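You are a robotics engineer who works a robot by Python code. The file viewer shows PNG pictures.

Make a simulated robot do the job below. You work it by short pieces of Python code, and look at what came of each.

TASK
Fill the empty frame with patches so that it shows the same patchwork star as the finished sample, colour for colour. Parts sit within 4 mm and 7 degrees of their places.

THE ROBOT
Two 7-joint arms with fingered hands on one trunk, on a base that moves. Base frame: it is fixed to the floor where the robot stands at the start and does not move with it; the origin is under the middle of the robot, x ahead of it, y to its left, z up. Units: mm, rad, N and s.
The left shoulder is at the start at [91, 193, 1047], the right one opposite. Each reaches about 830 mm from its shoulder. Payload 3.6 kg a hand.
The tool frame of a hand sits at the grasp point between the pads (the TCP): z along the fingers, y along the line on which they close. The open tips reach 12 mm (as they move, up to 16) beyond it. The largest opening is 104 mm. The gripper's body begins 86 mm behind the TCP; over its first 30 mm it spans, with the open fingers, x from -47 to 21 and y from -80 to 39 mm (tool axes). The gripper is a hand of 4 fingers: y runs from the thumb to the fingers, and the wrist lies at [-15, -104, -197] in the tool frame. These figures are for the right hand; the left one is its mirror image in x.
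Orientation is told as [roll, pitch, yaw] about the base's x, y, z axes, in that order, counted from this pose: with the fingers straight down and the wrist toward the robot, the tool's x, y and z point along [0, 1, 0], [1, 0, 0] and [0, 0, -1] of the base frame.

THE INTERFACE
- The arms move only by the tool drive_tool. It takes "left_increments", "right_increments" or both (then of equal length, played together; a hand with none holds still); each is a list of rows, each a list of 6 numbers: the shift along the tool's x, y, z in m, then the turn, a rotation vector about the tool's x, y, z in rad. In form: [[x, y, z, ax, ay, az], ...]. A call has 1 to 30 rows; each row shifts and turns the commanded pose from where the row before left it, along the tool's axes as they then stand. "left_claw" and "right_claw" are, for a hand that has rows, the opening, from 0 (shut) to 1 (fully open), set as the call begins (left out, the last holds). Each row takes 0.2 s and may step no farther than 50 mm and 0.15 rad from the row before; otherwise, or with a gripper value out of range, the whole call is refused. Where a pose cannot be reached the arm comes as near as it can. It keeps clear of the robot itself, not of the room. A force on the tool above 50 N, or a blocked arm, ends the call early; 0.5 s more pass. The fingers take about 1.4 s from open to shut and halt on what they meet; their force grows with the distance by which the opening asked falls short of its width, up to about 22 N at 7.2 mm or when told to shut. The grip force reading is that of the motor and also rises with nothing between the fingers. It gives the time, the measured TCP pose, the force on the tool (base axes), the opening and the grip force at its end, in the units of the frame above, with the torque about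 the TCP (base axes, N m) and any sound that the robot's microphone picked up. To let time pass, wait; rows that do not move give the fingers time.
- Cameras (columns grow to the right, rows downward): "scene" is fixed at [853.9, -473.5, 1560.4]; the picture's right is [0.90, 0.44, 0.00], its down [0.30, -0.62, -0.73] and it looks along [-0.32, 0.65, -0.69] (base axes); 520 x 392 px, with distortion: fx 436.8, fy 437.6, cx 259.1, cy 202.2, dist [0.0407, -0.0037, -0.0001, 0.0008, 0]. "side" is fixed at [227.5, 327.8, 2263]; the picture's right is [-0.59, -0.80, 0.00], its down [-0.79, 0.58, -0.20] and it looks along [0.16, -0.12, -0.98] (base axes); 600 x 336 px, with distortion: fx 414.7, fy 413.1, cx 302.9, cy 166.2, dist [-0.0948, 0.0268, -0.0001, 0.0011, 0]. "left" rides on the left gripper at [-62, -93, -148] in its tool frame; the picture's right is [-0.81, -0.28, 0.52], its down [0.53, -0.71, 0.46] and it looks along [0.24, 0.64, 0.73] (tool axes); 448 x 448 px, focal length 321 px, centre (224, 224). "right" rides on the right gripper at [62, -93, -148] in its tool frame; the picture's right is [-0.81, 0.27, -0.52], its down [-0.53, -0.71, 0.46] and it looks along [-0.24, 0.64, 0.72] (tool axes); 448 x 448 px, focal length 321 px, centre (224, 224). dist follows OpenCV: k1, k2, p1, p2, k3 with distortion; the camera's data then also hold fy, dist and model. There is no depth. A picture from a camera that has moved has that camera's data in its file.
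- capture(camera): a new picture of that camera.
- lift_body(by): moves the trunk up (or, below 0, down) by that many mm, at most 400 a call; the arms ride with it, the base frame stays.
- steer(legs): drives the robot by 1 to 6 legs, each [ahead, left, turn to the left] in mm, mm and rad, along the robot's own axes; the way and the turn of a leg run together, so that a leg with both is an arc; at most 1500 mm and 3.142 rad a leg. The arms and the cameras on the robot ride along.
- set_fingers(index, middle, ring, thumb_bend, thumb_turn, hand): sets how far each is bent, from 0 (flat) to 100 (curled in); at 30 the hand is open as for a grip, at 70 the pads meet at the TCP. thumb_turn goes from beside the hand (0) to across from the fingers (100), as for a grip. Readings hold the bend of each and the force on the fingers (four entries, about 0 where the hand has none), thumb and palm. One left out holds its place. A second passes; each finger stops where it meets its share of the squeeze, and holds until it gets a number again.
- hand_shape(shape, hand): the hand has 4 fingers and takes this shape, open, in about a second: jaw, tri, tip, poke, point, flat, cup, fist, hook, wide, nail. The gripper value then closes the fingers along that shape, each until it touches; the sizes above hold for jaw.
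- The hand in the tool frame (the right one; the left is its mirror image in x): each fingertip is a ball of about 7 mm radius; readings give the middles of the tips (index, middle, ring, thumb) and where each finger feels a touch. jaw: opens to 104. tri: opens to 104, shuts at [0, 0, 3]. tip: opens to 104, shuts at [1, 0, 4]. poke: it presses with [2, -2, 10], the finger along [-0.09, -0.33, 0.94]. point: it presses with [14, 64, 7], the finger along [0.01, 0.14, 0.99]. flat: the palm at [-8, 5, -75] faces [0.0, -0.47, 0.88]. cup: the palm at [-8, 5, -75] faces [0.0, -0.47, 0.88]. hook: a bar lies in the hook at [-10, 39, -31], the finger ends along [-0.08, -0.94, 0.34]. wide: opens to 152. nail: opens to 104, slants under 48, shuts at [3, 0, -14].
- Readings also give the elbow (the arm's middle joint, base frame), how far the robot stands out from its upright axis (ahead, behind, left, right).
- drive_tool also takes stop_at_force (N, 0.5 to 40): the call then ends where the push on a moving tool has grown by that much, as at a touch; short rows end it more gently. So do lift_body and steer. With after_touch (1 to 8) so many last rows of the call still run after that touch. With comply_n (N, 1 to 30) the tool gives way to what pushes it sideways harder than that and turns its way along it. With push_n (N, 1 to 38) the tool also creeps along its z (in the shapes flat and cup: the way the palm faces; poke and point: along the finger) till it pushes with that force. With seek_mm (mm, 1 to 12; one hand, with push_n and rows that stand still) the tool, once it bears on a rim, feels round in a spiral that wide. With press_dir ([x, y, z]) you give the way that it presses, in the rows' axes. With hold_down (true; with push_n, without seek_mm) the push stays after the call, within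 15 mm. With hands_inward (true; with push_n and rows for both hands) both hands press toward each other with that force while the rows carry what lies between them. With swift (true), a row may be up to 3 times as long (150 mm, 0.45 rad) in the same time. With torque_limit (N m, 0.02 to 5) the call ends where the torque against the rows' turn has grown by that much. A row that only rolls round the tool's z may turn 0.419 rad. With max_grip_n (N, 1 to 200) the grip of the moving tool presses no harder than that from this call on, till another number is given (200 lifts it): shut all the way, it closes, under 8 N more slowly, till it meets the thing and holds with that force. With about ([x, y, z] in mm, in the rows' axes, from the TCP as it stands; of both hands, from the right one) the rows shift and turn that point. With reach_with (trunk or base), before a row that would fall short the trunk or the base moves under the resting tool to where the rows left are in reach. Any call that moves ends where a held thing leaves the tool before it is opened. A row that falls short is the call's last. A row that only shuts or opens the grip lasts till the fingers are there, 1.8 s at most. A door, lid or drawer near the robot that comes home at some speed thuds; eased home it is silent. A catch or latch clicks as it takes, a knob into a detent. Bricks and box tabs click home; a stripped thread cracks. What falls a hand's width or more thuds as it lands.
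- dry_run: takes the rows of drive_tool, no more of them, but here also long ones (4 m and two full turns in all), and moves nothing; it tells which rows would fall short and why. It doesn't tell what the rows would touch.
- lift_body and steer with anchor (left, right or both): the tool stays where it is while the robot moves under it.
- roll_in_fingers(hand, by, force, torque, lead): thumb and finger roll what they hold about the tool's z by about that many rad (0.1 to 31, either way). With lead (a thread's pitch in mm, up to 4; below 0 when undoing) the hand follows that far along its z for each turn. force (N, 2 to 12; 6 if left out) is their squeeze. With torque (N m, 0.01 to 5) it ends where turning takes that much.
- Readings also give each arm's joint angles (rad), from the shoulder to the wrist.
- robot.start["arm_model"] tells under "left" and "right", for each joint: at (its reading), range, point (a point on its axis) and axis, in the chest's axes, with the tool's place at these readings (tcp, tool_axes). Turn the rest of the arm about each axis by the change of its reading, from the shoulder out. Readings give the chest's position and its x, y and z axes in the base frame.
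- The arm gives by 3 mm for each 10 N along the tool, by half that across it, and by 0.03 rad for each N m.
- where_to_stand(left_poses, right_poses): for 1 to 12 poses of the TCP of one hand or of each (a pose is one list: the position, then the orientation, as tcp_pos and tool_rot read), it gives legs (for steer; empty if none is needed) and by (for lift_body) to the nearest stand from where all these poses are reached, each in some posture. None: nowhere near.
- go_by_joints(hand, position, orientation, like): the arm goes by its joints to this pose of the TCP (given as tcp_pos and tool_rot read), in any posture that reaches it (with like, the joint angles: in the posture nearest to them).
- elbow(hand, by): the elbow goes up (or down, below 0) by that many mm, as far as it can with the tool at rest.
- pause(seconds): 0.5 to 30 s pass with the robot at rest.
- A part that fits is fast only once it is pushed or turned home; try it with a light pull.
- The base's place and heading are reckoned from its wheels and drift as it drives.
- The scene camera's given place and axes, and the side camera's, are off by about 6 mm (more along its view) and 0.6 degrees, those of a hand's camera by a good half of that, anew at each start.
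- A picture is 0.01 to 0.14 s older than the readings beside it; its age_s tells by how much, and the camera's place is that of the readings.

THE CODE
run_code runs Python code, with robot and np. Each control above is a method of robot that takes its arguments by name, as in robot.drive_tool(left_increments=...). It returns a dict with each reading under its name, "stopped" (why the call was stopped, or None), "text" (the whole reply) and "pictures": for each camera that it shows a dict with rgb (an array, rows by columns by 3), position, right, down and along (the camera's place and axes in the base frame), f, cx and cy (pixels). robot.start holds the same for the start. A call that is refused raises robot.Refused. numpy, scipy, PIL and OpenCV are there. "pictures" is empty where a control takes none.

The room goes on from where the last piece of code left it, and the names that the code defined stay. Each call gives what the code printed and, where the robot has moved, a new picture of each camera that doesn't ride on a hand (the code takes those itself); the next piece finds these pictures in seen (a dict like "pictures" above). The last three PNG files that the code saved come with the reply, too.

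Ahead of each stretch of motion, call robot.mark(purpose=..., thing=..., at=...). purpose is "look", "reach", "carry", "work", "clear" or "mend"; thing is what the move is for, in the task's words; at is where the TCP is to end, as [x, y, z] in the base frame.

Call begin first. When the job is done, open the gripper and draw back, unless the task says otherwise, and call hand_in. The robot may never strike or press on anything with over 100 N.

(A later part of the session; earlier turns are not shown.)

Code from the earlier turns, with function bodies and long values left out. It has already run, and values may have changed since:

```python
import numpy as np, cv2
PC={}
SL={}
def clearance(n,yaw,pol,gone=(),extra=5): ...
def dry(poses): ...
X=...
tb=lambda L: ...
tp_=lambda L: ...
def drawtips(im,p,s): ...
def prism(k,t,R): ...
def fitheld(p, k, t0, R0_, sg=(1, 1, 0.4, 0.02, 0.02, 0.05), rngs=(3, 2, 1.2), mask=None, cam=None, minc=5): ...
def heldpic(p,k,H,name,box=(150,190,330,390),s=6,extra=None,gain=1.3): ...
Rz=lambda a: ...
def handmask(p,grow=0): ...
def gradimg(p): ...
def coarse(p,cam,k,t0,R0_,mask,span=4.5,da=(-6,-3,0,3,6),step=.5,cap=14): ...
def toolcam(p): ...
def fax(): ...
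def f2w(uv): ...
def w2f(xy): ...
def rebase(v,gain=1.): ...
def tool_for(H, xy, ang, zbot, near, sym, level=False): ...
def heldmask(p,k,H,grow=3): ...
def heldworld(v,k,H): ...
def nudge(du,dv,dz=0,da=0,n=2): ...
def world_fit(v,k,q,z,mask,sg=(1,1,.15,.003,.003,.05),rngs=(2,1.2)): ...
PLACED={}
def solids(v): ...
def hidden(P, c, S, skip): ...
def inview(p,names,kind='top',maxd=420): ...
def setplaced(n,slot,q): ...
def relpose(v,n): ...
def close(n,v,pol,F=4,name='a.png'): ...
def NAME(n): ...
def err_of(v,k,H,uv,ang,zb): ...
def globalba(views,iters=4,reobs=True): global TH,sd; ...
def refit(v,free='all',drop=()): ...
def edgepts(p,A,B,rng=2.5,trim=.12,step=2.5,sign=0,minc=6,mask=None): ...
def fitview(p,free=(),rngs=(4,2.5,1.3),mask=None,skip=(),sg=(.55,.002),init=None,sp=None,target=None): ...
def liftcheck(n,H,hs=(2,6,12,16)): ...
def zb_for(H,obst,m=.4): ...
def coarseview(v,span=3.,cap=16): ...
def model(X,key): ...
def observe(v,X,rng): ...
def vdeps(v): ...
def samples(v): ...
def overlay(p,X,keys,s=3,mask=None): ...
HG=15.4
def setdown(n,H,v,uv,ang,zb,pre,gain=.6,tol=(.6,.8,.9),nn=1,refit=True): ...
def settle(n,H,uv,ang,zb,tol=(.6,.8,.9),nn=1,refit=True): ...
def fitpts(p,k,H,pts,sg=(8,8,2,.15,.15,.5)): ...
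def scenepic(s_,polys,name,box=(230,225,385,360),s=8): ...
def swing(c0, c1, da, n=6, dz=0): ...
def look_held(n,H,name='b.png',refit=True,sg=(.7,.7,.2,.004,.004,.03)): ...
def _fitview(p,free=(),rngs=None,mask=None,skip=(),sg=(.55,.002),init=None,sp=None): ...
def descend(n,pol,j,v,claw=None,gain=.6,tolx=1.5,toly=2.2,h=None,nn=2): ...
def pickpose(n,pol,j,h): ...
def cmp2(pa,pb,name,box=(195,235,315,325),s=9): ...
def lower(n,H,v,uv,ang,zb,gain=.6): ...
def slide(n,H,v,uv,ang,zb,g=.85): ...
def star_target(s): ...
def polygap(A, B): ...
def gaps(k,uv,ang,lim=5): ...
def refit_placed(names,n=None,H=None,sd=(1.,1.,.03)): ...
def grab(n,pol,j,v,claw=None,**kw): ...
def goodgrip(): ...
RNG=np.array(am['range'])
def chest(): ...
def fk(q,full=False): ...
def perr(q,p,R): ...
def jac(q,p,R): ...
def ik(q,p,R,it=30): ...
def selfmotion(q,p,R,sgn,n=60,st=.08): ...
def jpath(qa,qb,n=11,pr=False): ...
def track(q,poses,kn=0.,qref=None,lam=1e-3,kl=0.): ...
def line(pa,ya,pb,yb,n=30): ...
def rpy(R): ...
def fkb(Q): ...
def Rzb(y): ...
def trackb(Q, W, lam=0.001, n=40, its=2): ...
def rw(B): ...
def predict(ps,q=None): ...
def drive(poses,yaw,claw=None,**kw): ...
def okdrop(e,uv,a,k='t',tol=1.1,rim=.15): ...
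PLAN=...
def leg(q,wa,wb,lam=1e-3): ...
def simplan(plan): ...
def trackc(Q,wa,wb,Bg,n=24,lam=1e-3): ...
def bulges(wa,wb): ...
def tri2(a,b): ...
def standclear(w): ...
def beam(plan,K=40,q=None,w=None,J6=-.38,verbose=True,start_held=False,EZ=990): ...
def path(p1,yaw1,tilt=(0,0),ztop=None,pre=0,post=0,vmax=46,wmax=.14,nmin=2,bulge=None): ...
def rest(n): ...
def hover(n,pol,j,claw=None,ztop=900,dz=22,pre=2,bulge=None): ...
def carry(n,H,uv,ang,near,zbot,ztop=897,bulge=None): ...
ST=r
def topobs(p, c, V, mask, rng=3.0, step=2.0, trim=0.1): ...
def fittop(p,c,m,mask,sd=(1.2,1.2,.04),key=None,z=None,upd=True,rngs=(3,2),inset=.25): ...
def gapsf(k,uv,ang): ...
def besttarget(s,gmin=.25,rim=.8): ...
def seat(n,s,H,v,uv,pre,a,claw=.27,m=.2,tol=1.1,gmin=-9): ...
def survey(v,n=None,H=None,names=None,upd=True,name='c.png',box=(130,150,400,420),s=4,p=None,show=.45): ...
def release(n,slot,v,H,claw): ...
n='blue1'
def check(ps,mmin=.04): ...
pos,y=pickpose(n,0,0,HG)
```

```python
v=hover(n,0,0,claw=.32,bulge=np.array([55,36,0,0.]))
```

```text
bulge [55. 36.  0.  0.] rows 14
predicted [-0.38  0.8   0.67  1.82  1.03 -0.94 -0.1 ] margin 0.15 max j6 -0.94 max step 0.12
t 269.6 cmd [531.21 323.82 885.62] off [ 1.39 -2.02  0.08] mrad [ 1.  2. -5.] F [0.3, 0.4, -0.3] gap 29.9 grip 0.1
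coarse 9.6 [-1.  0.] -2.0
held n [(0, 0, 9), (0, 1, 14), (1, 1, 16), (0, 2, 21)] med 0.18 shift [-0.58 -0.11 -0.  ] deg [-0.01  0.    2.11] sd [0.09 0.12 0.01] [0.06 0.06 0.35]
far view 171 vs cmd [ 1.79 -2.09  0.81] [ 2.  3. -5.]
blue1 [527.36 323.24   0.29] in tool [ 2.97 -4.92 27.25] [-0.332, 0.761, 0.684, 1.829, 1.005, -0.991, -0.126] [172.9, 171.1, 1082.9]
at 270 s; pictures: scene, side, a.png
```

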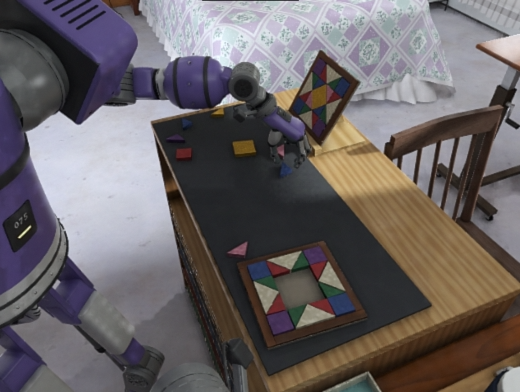

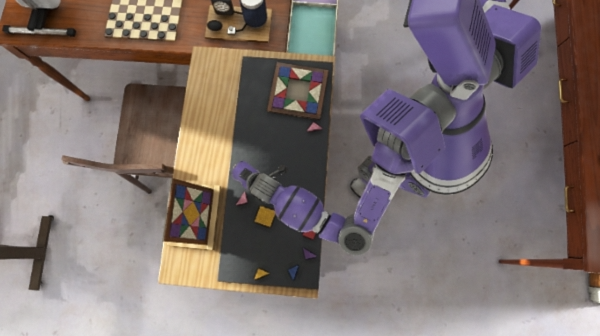

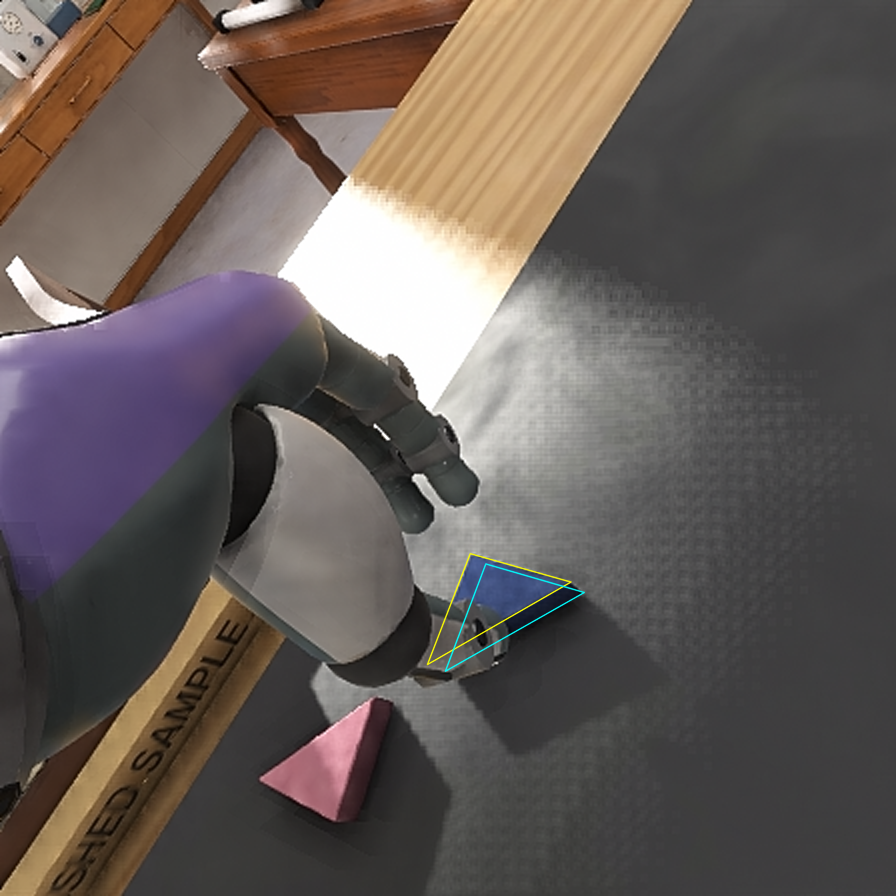

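```python
v,H=grab(n,0,0,v,gain=.7); print(goodgrip())
```

```text
t 271.5 cmd [529.62 323.71 863.92] off [-2.02  1.29  0.68] mrad [3. 4. 4.] F [0.1, 0.5, -0.1] gap 29.9 grip 0.1
coarse 10.0 [ 1.  -0.5] 0.0
held n [(0, 0, 15), (0, 1, 22), (1, 1, 15), (0, 2, 22)] med 0.26 shift [-0.01  0.58 -0.  ] deg [-0.01  0.02  0.08] sd [0.07 0.09 0.01] [0.06 0.06 0.3 ]
far view 172 vs cmd [-0.44  1.44  0.6 ] [2. 3. 4.]
  patch in tool [-1.53 -1.32  5.31] err [-1.77  0.98  0.9 ] [0.0, 0.0, 0.0, 0.0, 0.1, 0.0]
t 272.0 cmd [530.71 322.66 863.37] off [-1.81  3.24  0.53] mrad [3. 4. 4.] F [-0.8, -0.8, 0.0] gap 29.9 grip 0.2
coarse 10.0 [-1.  -0.5] 0.0
held n [(0, 0, 14), (0, 1, 21), (1, 1, 18), (0, 2, 23)] med 0.24 shift [-0.15  0.31 -0.  ] deg [-0.01  0.01  0.07] sd [0.07 0.09 0.01] [0.06 0.06 0.29]
far view 173 vs cmd [-1.41  3.01  0.68] [1. 3. 4.]
  patch in tool [-1.83 -2.75  4.85] err [-2.05 -0.45  0.43] [0.0, 0.0, 0.0, 0.0, 0.0, 0.0]
t 272.6 cmd [530.84 321.09 863.11] off [-0.24  4.71  0.79] mrad [3. 4. 4.] F [-0.7, 0.1, -0.8] gap 29.9 grip 0.1
coarse 10.0 [ 1.5 -0.5] -2.0
held n [(0, 0, 13), (0, 1, 20), (1, 1, 16), (0, 2, 22)] med 0.25 shift [-0.31  0.93 -0.  ] deg [-0.02  0.01  2.  ] sd [0.07 0.1  0.01] [0.06 0.06 0.32]
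far view 174 vs cmd [0.48 3.88 0.8 ] [2. 2. 3.]
  patch in tool [-0.51 -3.21  4.71] err [-0.72 -0.91  0.3 ] [0.0, 0.1, 0.1, 0.0, 0.0, 0.0]
t 273.9 cmd [531.18 323.81 863.67] off [-0.68  1.99  0.13] mrad [1. 2. 2.] F [-0.3, -0.2, 0.8] gap 17.3 grip 3.9
[[-8.9, 15.1, 4.1], [9.3, 16.6, 3.5], [25.4, -7.0, -60.2], [-0.2, -16.4, 2.4]] [2.7, 1.8, 0.0, 0.0, 4.5, 0.0] [-0.314, 0.74, 0.641, 1.773, 0.991, -0.939, -0.159] [('left_touch', [[-5.1, 10.8, 5.2], [5.1, 13.6, 3.8], None, [-0.1, -9.5, 2.4]])]
far view 175 vs cmd [0.03 1.16 0.13] [1. 1. 1.]
coarse 8.2 [0. 2.] 0.0
held n [(0, 0, 4), (0, 1, 13), (1, 1, 13), (0, 2, 11)] med 0.21 shift [ 1.29 -0.    0.02] deg [ 0.05 -0.04 -0.88] sd [0.16 0.18 0.15] [0.17 0.17 0.57]
in hand [ 0.78 -1.22  4.62]
True
at 274 s; pictures: scene, side, a.png
```

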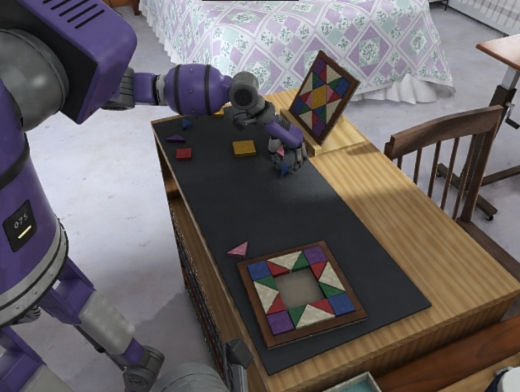

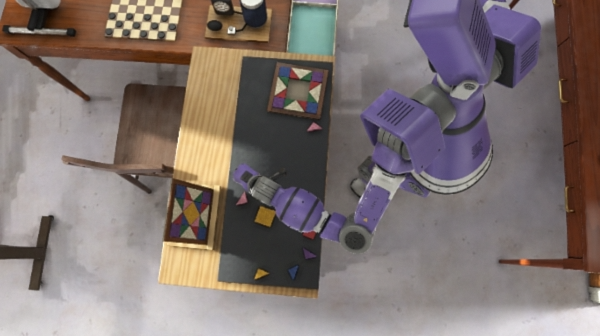

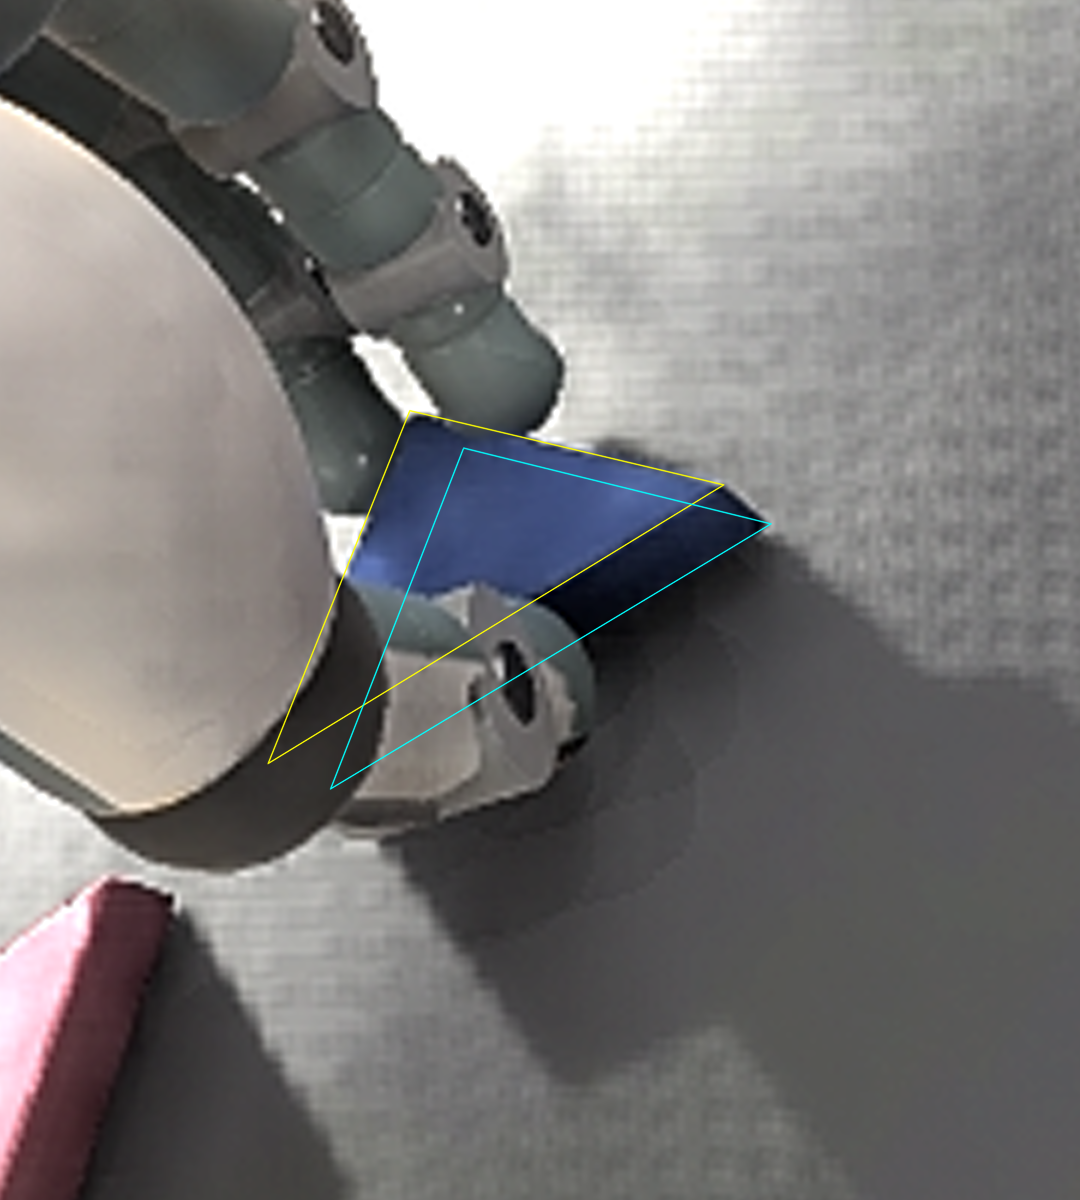

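```python
A1=beam(PLAN[6:9],K=20,start_held=True)
A2=beam([('blue1',0,0,'bBR',-91),('blue2',0,0,'bTL',89)]+PLAN[8:9],K=20,start_held=True)
def star_target(s):
    m=SL[s]['uv']; return m+1.3*np.sign(m),-2.2*np.sign(m)
for s in('bTL','bBR','pBL','pTR'): uv=besttarget(s,gmin=.1); print(s,SL[s]['uv'],uv,gaps('t',uv,SL[s]['a']))
```

```text
cost 17.3 ['blue1', 'blue2', 'pink1']
bTL       89 [-71.38 -41.74   0.    -0.6 ] [ 0.52 -0.18 -0.07  1.77 -0.85 -1.86  1.21] margin 0.12 j6 -1.00 L 3.5 elbow z 958
blue2     34 [ 71.53 102.51   0.     0.  ] [-0.66  0.33  1.35  1.49  1.47 -1.08 -0.89] margin 0.18 j6 -1.02 L 4.0 elbow z 964
bBR      -91 [0. 0. 0. 0.] [ 0.75  0.53 -0.43  1.57  1.28 -1.61 -1.24] margin 0.38 j6 -1.10 L 3.1 elbow z 1034
pink1     21 [-0. -0.  0.  0.] [-0.25  0.67  0.85  1.62  1.07 -1.06 -0.39] margin 0.43 j6 -1.06 L 2.2 elbow z 1036
pBL       -1 [0. 0. 0. 0.] [ 0.18  0.33 -0.1   2.21  0.25 -1.4   0.15] margin 0.28 j6 -1.07 L 1.8 elbow z 974
cost 16.5 ['blue1', 'blue2', 'pink1']
bBR      -91 [0. 0. 0. 0.] [ 0.81  0.61 -0.56  1.57  1.38 -1.51 -1.22] margin 0.50 j6 -0.99 L 2.5 elbow z 1055
blue2     34 [38.81 45.76  0.    0.  ] [-0.87  0.39  1.18  1.49  1.7  -0.86 -0.89] margin 0.28 j6 -0.86 L 3.2 elbow z 1057
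bTL       89 [ 0.   0.   0.  -0.6] [ 0.52 -0.21 -0.04  1.77 -0.89 -1.83  1.18] margin 0.13 j6 -0.75 L 4.6 elbow z 958
pink1     21 [-0. -0.  0.  0.] [-0.21  0.65  0.86  1.62  1.04 -1.09 -0.41] margin 0.20 j6 -1.09 L 3.2 elbow z 960
pBL       -1 [0. 0. 0. 0.] [ 0.17  0.3  -0.08  2.21  0.24 -1.41  0.11] margin 0.28 j6 -1.10 L 1.7 elbow z 971
bTL [-26.67  26.67] [-28.07  27.47] {'purple1': 0.8, 'cream2': 2.2, 'cream3': 1.4, 'green3': 3.4, 'red2': 2.0, 'green1': 0.3, 'red4': 0.2, 'rim': 39.6}
bBR [ 26.67 -26.67] [ 27.67 -27.47] {'purple2': 1.5, 'cream1': 2.9, 'red3': 0.1, 'cream4': 2.0, 'green4': 0.2, 'green2': 3.3, 'red1': 1.6, 'rim': 40.0}
pBL [-26.67 -26.67] [-27.47 -27.27] {'blueS1': 1.3, 'cream3': 2.7, 'cream1': 1.0, 'red2': 0.2, 'red3': 2.6, 'green1': 1.5, 'green2': 0.2, 'rim': 40.2}
pTR [26.67 26.67] [28.07 26.87] {'blueS2': 0.4, 'cream2': 3.1, 'green3': 0.3, 'cream4': 1.7, 'green4': 1.9, 'red4': 2.5, 'red1': 0.4, 'rim': 39.6}
at 274 s; pictures: none, as the robot has not moved
```

```python
PLAN[6]=('blue1',0,0,'bBR',-91); PLAN[7]=('blue2',0,0,'bTL',89)
s='bBR'; a=SL[s]['a']; uv=besttarget(s,gmin=.1); pre=star_target(s)[1]; print(SL[s])
carry(n,H,uv+pre,a,-91,X['z'][2]+15,bulge=np.zeros(4))
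v,H=look_held(n,H,sg=(1,1,.2,.004,.004,.04)); print(H[0], err_of(v,'t',H,uv+pre,a,15))
survey(v,n,H); print(besttarget(s,gmin=.1),gaps('t',uv,a))
```

```text
{'k': 't', 'uv': array([ 26.67, -26.67]), 'a': np.float64(-2.356194490192345), 'V': array([[ 40., -40.],
       [  0., -40.],
       [ 40.,   0.]]), 'col': 'blue'}
bulge [0. 0. 0. 0.] rows 19
predicted [ 0.81  0.62 -0.57  1.57  1.39 -1.52 -1.22] margin 0.59 max j6 -0.94 max step 0.07
t 278.0 cmd [696.46 -36.49 884.9 ] off [-1.66 -2.01 -0.3 ] mrad [ 1. -0.  1.] F [-0.3, -0.7, -0.8] gap 17.2 grip 3.6
[[-8.9, 15.1, 4.1], [9.3, 16.6, 3.5], [25.7, -6.2, -63.4], [-0.2, -16.4, 2.4]] [2.8, 2.2, 0.0, 0.0, 4.3, 0.0] [0.813, 0.62, -0.574, 1.585, 1.386, -1.508, -1.216] [('left_touch', [[-4.8, 11.9, 4.4], [5.0, 12.7, 3.7], None, [-0.2, -10.3, 3.8]])]
view 176 n 283 med 0.16 p80 0.33 dev [ 0.43 -0.12  0.16] [4.1 0.1 1. ] sd [0.08 0.06 0.09] vs cmd [-0.66 -2.74 -0.43] [5. 0. 2.]
held n [(0, 0, 5), (0, 1, 13), (1, 1, 14), (0, 2, 12)] med 0.26 shift [-0.43 -0.07  0.01] deg [-0.18  0.04  0.58] sd [0.16 0.19 0.19] [0.22 0.23 0.58]
held: uv [ 26.58 -27.88] ang -135.47 underside over floor [14.54 14.49 14.65] tcp over floor 30.17
[ 0.35 -1.28  4.63] [-1.12  2.61  0.44  0.47]
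blueS1   sBL  [-60.26 -60.51] moved [ 0.56 -0.1 ] off [-0.26 -0.51] ang -0.0 sd [0.08 0.08] [ 0 40 35 47] inset 0.30 med 0.12
cream2   cT   [ 0.46 66.82] moved [ 0.9  -0.08] off [0.46 0.15] ang 0.1 sd [0.29 0.19] [12  0  4] inset 0.25 med 0.06
cream1   cB   [ -0.86 -66.69] moved [ 0.54 -0.09] off [-0.86 -0.02] ang -0.3 sd [0.1 0.1] [49 59 34] inset 0.28 med 0.09
green3   gT   [28.05 52.77] moved [0.83 0.04] off [ 1.38 -0.56] ang 1.1 sd [0.11 0.08] [30 22 29] inset 0.32 med 0.06
green2   gB   [-27.35 -52.89] moved [0.51 0.21] off [-0.68  0.44] ang 0.3 sd [0.1  0.07] [34 49 19] inset 0.21 med 0.13
red1     rR   [54.32 26.37] moved [0.16 0.01] off [ 0.98 -0.3 ] ang -1.2 sd [0.12 0.14] [14 11 23] inset 0.36 med 0.08
[ 27.67 -27.47] {'purple2': 1.2, 'cream1': 2.5, 'red3': 0.2, 'cream4': 2.1, 'green4': 0.2, 'green2': 3.1, 'red1': 1.8, 'rim': 40.0}
at 278 s; pictures: scene, side, b.png, c.png
```

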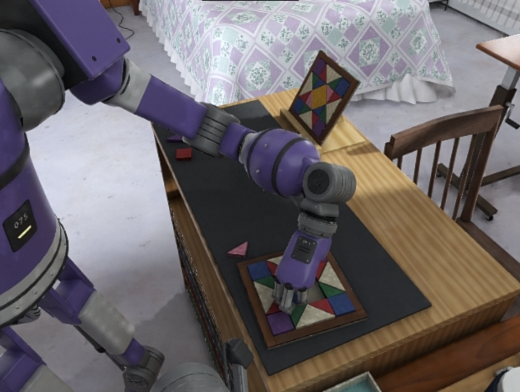

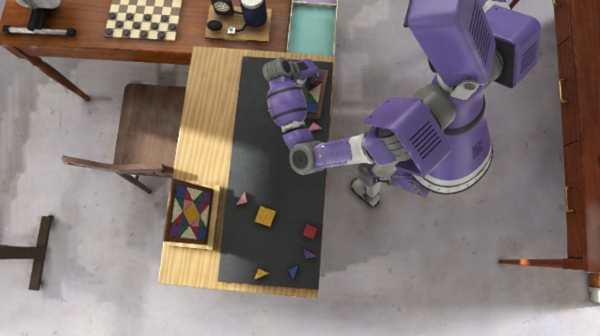

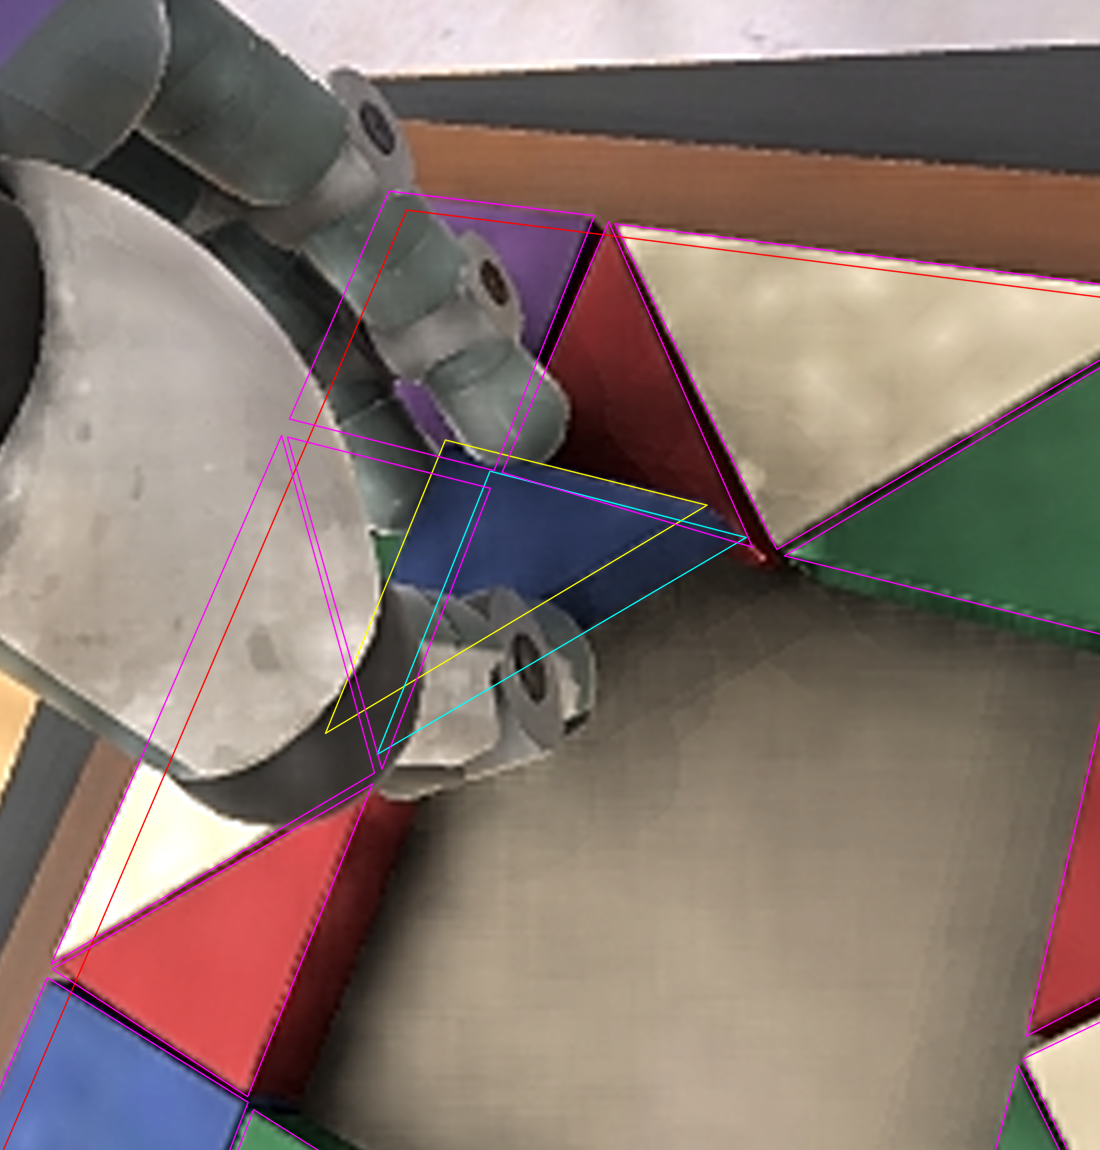

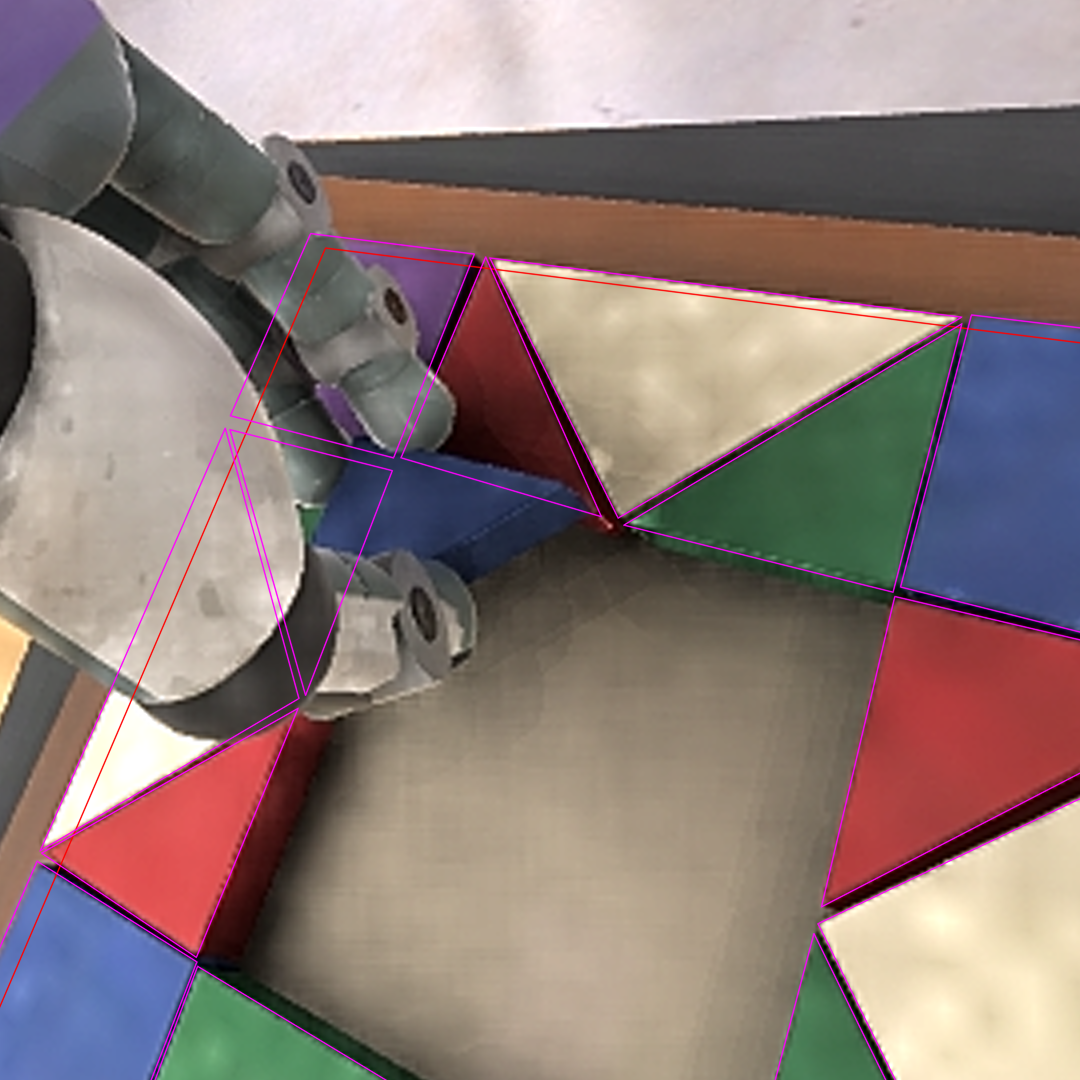

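```python
def touching():
    T=[t for t in ST.get('left_touch',[]) if t]; return ST['left_ft_force'][2]>1.3 or max(t[2] for t in T)>6.2
def seat(n,s,H,v,uv,pre,a,claw=.27,m=.45,tol=1.0,gmin=-.8,first=True):
    k=PC[n]['k']; zb=zb_for(H,11,m)
    if first: v=lower(n,H,v,uv+pre,a,zb+.1,gain=.65); print(ST['left_ft_force'])
    globals()['v']=v
    if ST['left_ft_force'][2]>4: raise RuntimeError('touch')
    for it in range(4):
        e=err_of(v,k,H,uv,a,zb); tch=touching(); Fz=ST['left_ft_force'][2]
        if okdrop(e,uv,a,k,tol=tol) and min(gaps(k,uv-e[:2],a-np.radians(e[3])).values())>gmin and Fz<1.6: break
        if it==3: raise RuntimeError('not on mark')
        g=.95 if it==0 else .8; dz=.3*max(Fz,0)+.5 if tch else .6*e[2]
        if tch: zb=max(zb,zb-e[2]+.4)
        if tch and it: g=.3
        nudge(e[0]*g,e[1]*g,dz,e[3]*.85,n=3 if np.linalg.norm(e[:2])>1.5 else 2)
        v,_=look_held(n,H,refit=False); globals()['v']=v; print('  ',ST['left_ft_force'],ST['left_finger forces'],ST.get('left_touch'))
        if np.linalg.norm(ST['left_ft_force'])>5: raise RuntimeError('touch')
    v=release(n,s,v,H,claw); survey(v); return v
uv=np.array([27.8,-27.6])
v=seat(n,s,H,v,uv,pre,a)
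```

```text
t 279.1 cmd [696.89 -36.74 879.45] off [ 0.31  0.94 -1.05] mrad [ 1. -2. -8.] F [-0.4, -0.2, -0.5] gap 17.2 grip 3.8
view 177 n 292 med 0.21 p80 0.4 dev [ 0.64 -0.94  0.43] [3.8 0.1 1.1] sd [0.08 0.06 0.08] vs cmd [ 0.34 -0.86  0.66] [ 4. -2. -6.]
held: uv [ 26.43 -25.7 ] ang -135.36 underside over floor [10.19 10.17 10.23] tcp over floor 25.81
  err [-0.84  0.3  -0.66  0.36] [2.8, 2.2, 0.0, 0.0, 4.3, 0.0] [[-5.1, 11.6, 4.7], [5.2, 13.5, 4.1], None, [-0.5, -10.1, 3.0]]
[-0.4, -0.2, -0.5]
  now {'purple2': 2.9, 'cream1': 2.9, 'red3': 2.1, 'cream4': 2.3, 'green4': 1.3, 'green2': 1.8, 'red1': 1.7, 'rim': 41.1}
t 279.8 cmd [696.5  -38.93 878.99] off [-1.3   2.93 -0.79] mrad [ 2. -3. -5.] F [-0.7, 0.1, 0.4] gap 17.2 grip 3.9
view 178 n 289 med 0.21 p80 0.4 dev [ 1.37 -0.86  0.68] [ 3.5 -0.   1.6] sd [0.08 0.06 0.08] vs cmd [-0.17  0.82  0.  ] [ 5. -2. -3.]
held: uv [ 26.16 -26.7 ] ang -134.85 underside over floor [9.07 9.06 9.12] tcp over floor 24.69
   [-0.7, 0.1, 0.4] [2.8, 2.2, 0.1, 0.0, 4.2, 0.0] [[-4.7, 12.4, 4.0], [4.9, 12.1, 4.3], None, [-0.1, -10.1, 2.9]]
  now {'purple2': 2.6, 'cream1': 2.0, 'red3': 0.9, 'cream4': 2.8, 'green4': 1.8, 'green2': 1.5, 'red1': 2.2, 'rim': 40.9}
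t 280.5 cmd [696.9  -40.37 879.2 ] off [-1.5   1.97 -1.2 ] mrad [ 2. -3. -3.] F [-0.3, -1.1, -1.0] gap 17.2 grip 3.5
view 179 n 283 med 0.23 p80 0.41 dev [ 0.92 -1.18  0.55] [3.2 0.1 1. ] sd [0.08 0.06 0.09] vs cmd [-0.74  0.04 -0.3 ] [ 4. -2. -1.]
held: uv [ 27.63 -28.38] ang -134.88 underside over floor [8.98 8.96 9.02] tcp over floor 24.6
   [-0.3, -1.1, -1.0] [2.9, 2.1, 0.0, 0.1, 4.1, 0.0] [[-4.7, 11.2, 3.8], [4.5, 13.2, 3.5], None, [-0.6, -9.6, 3.2]]
  now {'purple2': 1.1, 'cream1': 1.8, 'red3': -0.7, 'cream4': 2.8, 'green4': 0.3, 'green2': 3.7, 'red1': 2.4, 'rim': 39.2}
t 282.0 cmd [696.9  -40.37 879.2 ] off [-1.4   2.07 -1.1 ] mrad [ 2. -3. -3.] F [-0.4, 0.0, 0.0] gap 26.5 grip 0.0
view 180 n 314 med 0.22 p80 0.44 dev [ 0.86 -1.17  0.53] [ 4.6 -0.5  0.7] sd [0.07 0.06 0.09] vs cmd [-0.68  0.12 -0.27] [ 5. -3. -1.]
[0.1, 0.1, 0.0, 0.0, 0.0, 0.0]
red3     rB   [ 26.84 -54.72] moved [-0.07 -0.69] off [ 0.17 -1.39] ang 0.8 sd [0.08 0.16] [26 35 14] inset 0.32 med 0.12
green4   gR   [ 54.72 -26.51] moved [ 1.25 -0.01] off [1.38 0.16] ang -0.7 sd [0.89 0.85] [ 0  0 14] inset 0.29 med 0.14
blue1    bBR  [ 28.21 -28.2 ] moved [0.58 0.17] off [ 1.55 -1.54] ang -0.7 sd [0.13 0.13] [16 18 26] inset 0.16 med 0.13
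at 282 s; pictures: scene, side, b.png, c.png
```

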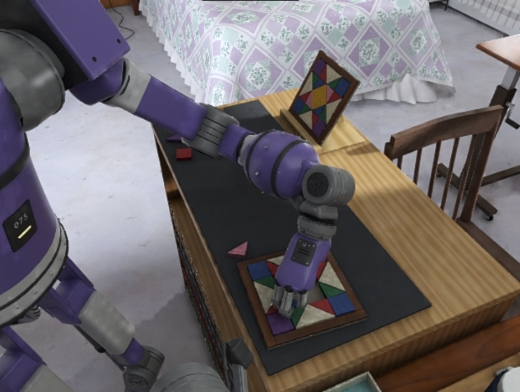

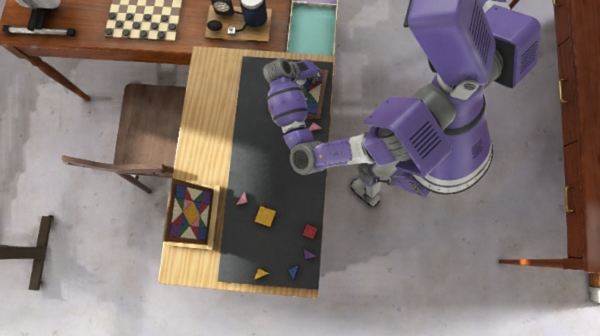

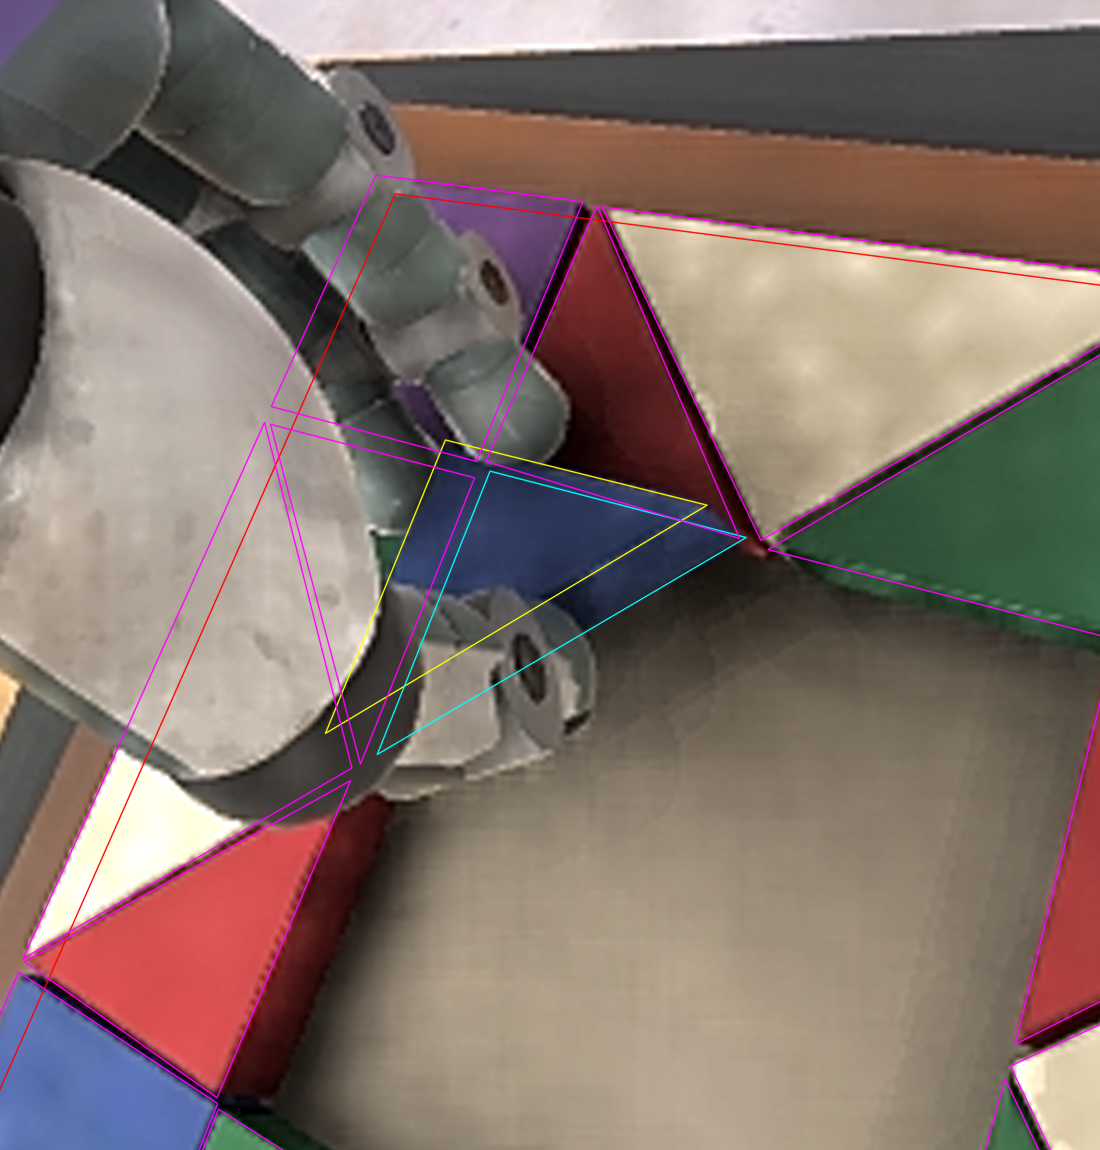

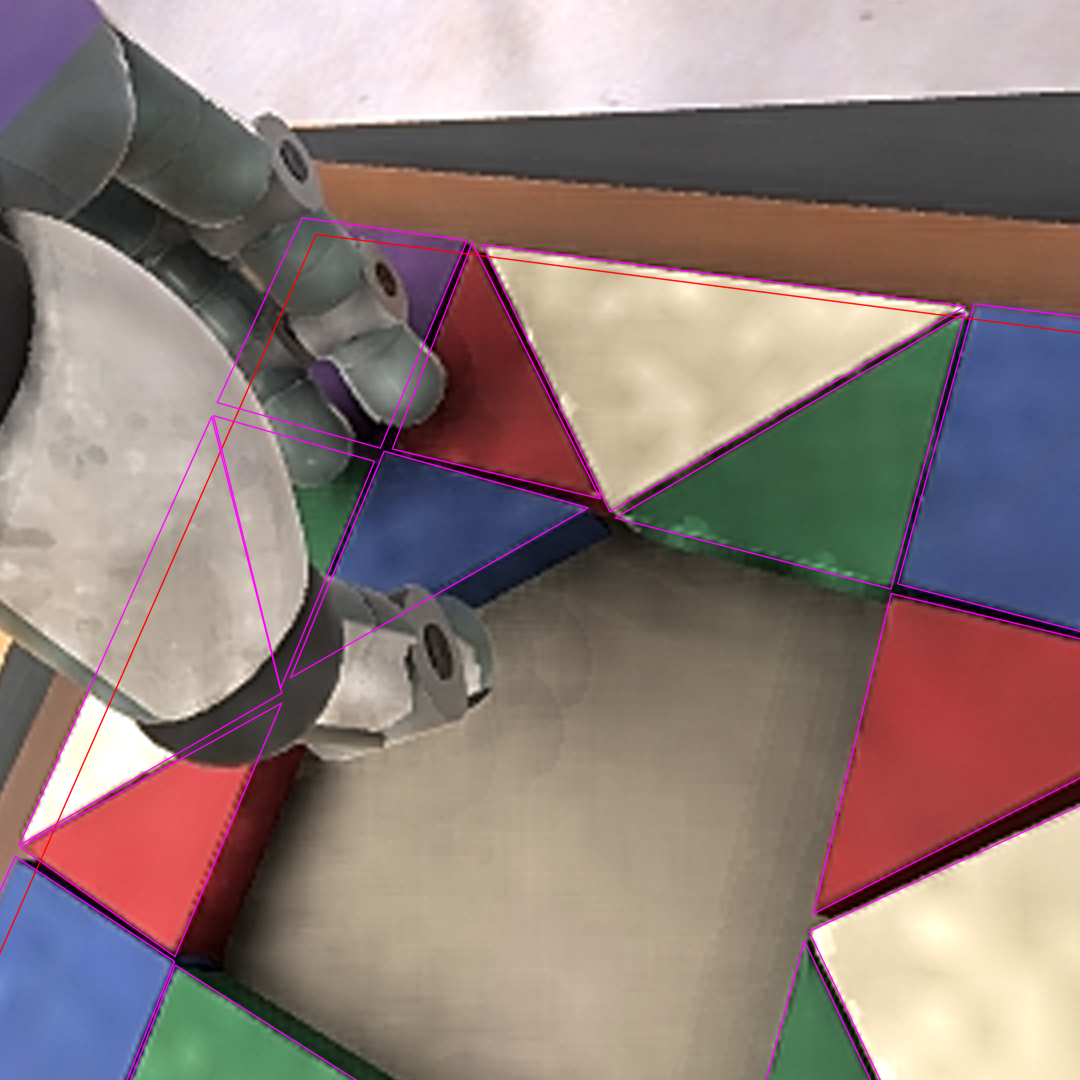

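```python
def star_target(s):
    m=SL[s]['uv']; return m+.9*np.sign(m),-2.0*np.sign(m)
n='blue2'; print(clearance(n,pickpose(n,0,0,HG)[1],0,gone=tuple(PLACED)))
v=hover(n,0,0,claw=.33)
```

```text
(np.float64(46.6), 'purpleT')
cost 16.2 ['blue2', 'pink1', 'pink2']
bulge [39.  45.6  0.   0. ] rows 20
predicted [-0.83  0.37  1.25  1.51  1.63 -0.94 -0.86] margin 0.32 max j6 -0.94 max step 0.15
t 286.4 cmd [190.33 392.61 885.62] off [ 0.27  5.49 -2.52] mrad [-3.  1. -1.] F [0.1, 0.2, -0.2] gap 31.8 grip 0.0
coarse 9.9 [-0.5 -0.5] 0.0
held n [(0, 0, 12), (0, 1, 18), (1, 1, 20), (0, 2, 22)] med 0.22 shift [-0.17 -0.1  -0.  ] deg [-0.01  0.    0.09] sd [0.08 0.11 0.01] [0.06 0.06 0.3 ]
far view 181 vs cmd [ 0.54  5.03 -2.56] [-5.  0. -1.]
blue2 [187.66 390.85   0.61] in tool [-3.64 -6.45 23.89] [-0.777, 0.375, 1.279, 1.48, 1.585, -0.991, -0.873] [48.2, 68.1, 1127.6]
at 286 s; pictures: scene, side, a.png
```

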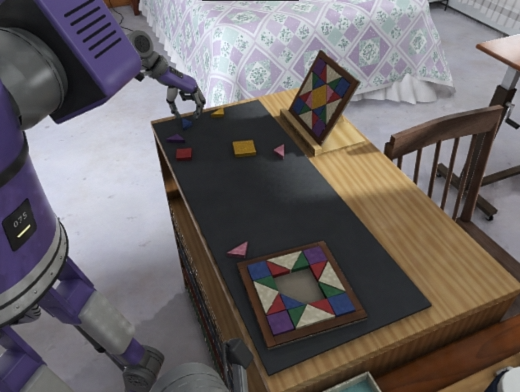

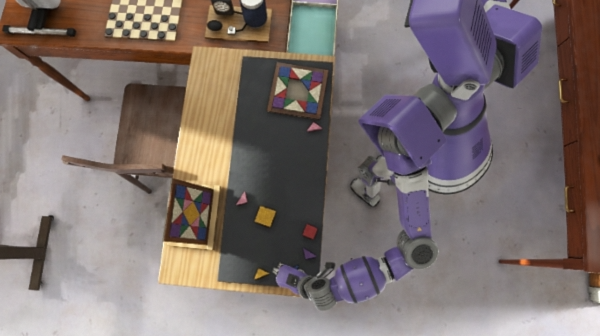

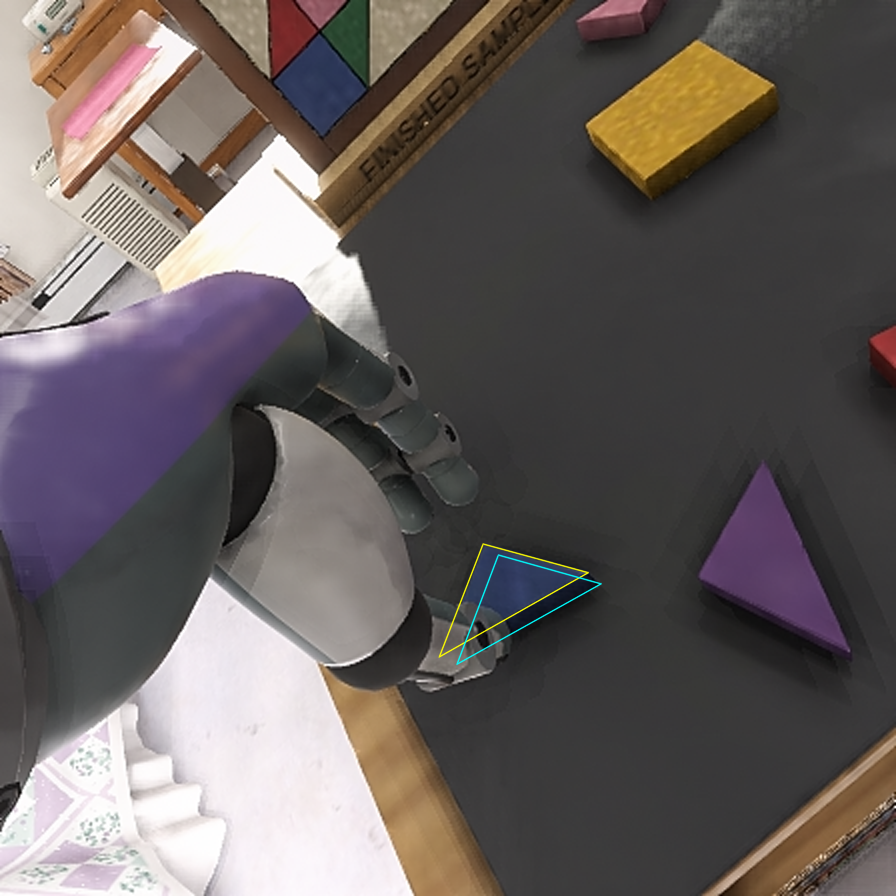

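```python
v,H=grab(n,0,0,v,gain=.8,tolx=2.0,toly=2.6); print(goodgrip())
```

```text
t 287.9 cmd [189.66 392.01 863.92] off [-0.76 -1.71 -1.22] mrad [-4.  3. -5.] F [-0.2, -0.2, -0.5] gap 31.8 grip 0.0
coarse 9.8 [-0.5 -0.5] 0.0
held n [(0, 0, 9), (0, 1, 20), (1, 1, 15), (0, 2, 22)] med 0.19 shift [-0.1   0.67 -0.  ] deg [-0.01  0.01 -0.06] sd [0.07 0.11 0.01] [0.06 0.06 0.31]
far view 182 vs cmd [ 0.16 -1.44 -1.22] [-4.  2. -5.]
  patch in tool [ 1.95 -1.99  3.5 ] err [ 1.83  0.31 -0.91] [0.0, 0.1, 0.1, 0.0, 0.0, 0.0]
t 288.4 cmd [189.07 393.27 864.46] off [ 0.23 -2.77 -0.96] mrad [-4.  3. -5.] F [-0.6, 0.7, -0.5] gap 31.8 grip 0.0
coarse 9.9 [ 0. -1.] 0.0
held n [(0, 0, 10), (0, 1, 19), (1, 1, 15), (0, 2, 22)] med 0.2 shift [-0.45  1.   -0.  ] deg [-0.02  0.01  0.2 ] sd [0.08 0.11 0.01] [0.06 0.06 0.33]
far view 183 vs cmd [ 0.37 -2.67 -0.59] [-5.  2. -4.]
  patch in tool [ 1.98 -2.06  4.67] err [1.91 0.24 0.25] [0.0, 0.1, 0.0, 0.1, 0.1, 0.0]
t 289.5 cmd [189.33 391.4  864.04] off [-0.23 -0.9  -0.54] mrad [-1.  1. -2.] F [0.2, -0.2, 0.0] gap 18.0 grip 4.2
[[-9.9, 13.0, 4.3], [9.0, 17.2, 3.1], [24.9, -6.4, -57.5], [0.4, -16.9, 2.1]] [2.3, 1.8, 0.1, 0.0, 3.9, 0.0] [-0.749, 0.353, 1.25, 1.468, 1.569, -0.969, -0.904] [('left_touch', [[-4.4, 9.9, 3.6], [4.6, 12.5, 2.4], None, [0.3, -9.9, 3.7]])]
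far view 184 vs cmd [-0.06 -0.82 -0.2 ] [-2.  1. -1.]
coarse 8.2 [ 0.  -0.5] 0.0
held n [(0, 0, 4), (0, 1, 12), (1, 1, 13), (0, 2, 11)] med 0.17 shift [-0.05  0.26  0.03] deg [-0.01 -0.02  1.58] sd [0.16 0.19 0.15] [0.17 0.17 0.62]
in hand [ 1.93 -2.31  4.67]
True
at 290 s; pictures: scene, side, a.png
```

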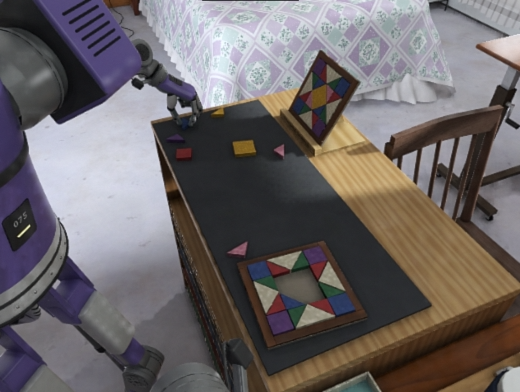

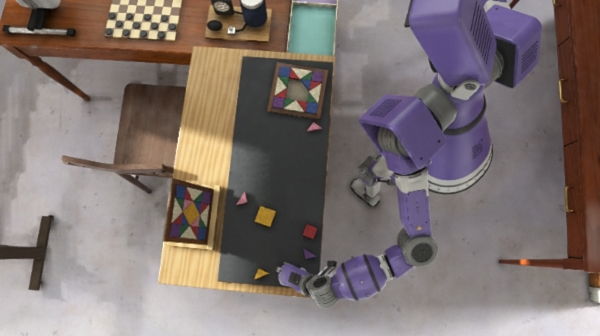

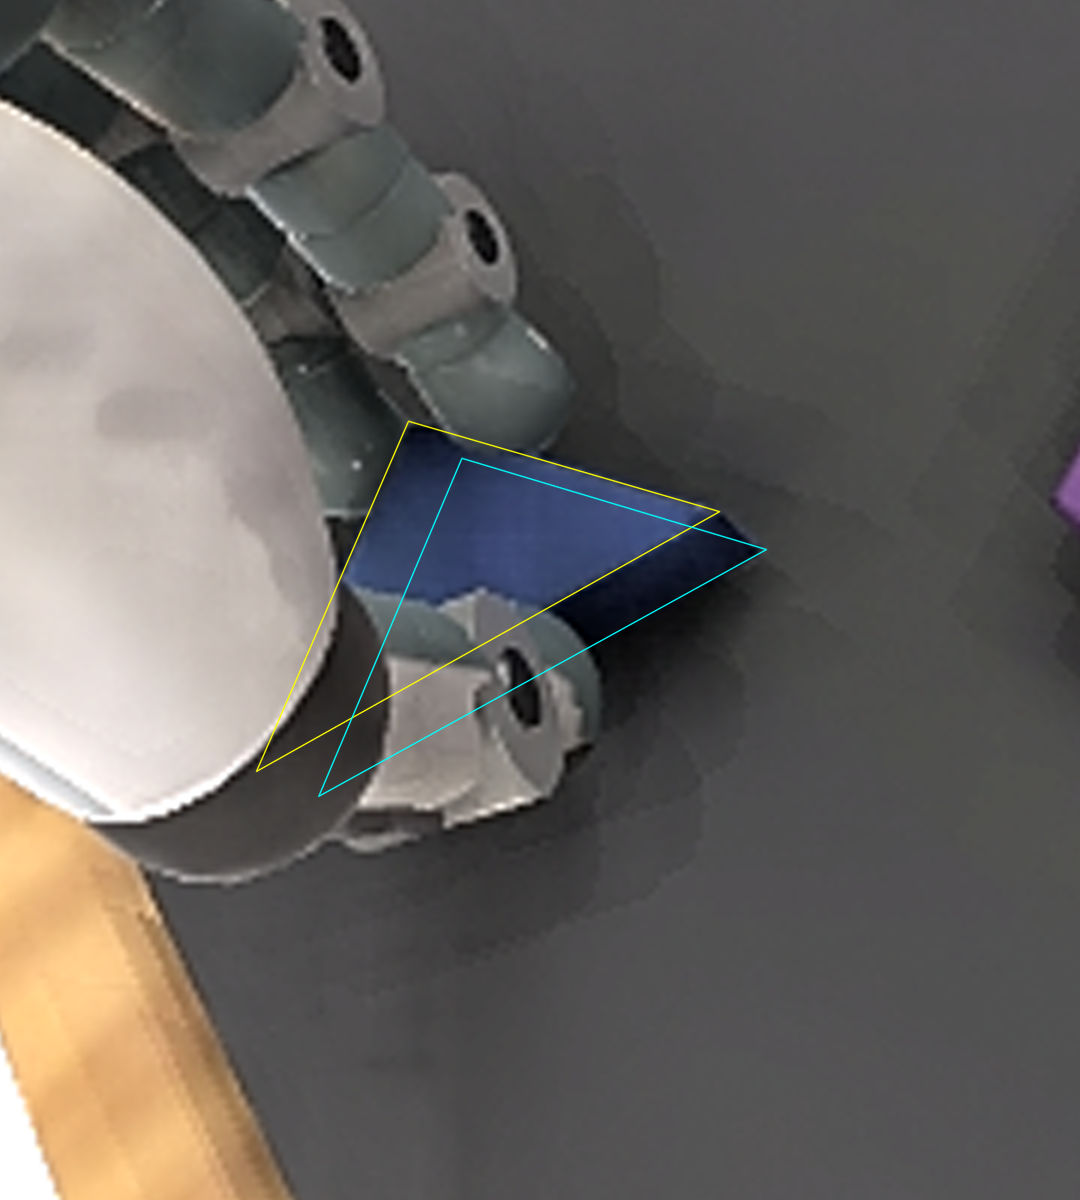

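```python
s='bTL'; a=SL[s]['a']; uv=besttarget(s,gmin=.1); pre=star_target(s)[1]; print(SL[s],uv)
carry(n,H,uv+pre,a,89,X['z'][2]+15)
v,H=look_held(n,H,sg=(1,1,.2,.004,.004,.04)); print(H[0], err_of(v,'t',H,uv+pre,a,15),ST['left_elbow'])
survey(v,n,H); print(besttarget(s,gmin=.1),gaps('t',uv,a))
```

```text
{'k': 't', 'uv': array([-26.67,  26.67]), 'a': np.float64(0.7853981633974483), 'V': array([[-40.,  40.],
       [  0.,  40.],
       [-40.,   0.]]), 'col': 'blue'} [-27.67  27.47]
cost 12.7 ['blue2', 'pink1', 'pink2']
Traceback (most recent call last):
  File "code173", line 2, in <module>
    carry(n,H,uv+pre,a,89,X['z'][2]+15)
    ~~~~~^^^^^^^^^^^^^^^^^^^^^^^^^^^^^^
  File "code124", line 28, in carry
    ps=path(pos,y,ztop=ztop,pre=2,post=1,bulge=bulge); print('bulge',bulge,'rows',len(ps)); check(ps)
  File "code124", line 17, in path
    raise ValueError('too long')
ValueError: too long
at 290 s; pictures: none, as the robot has not moved
```

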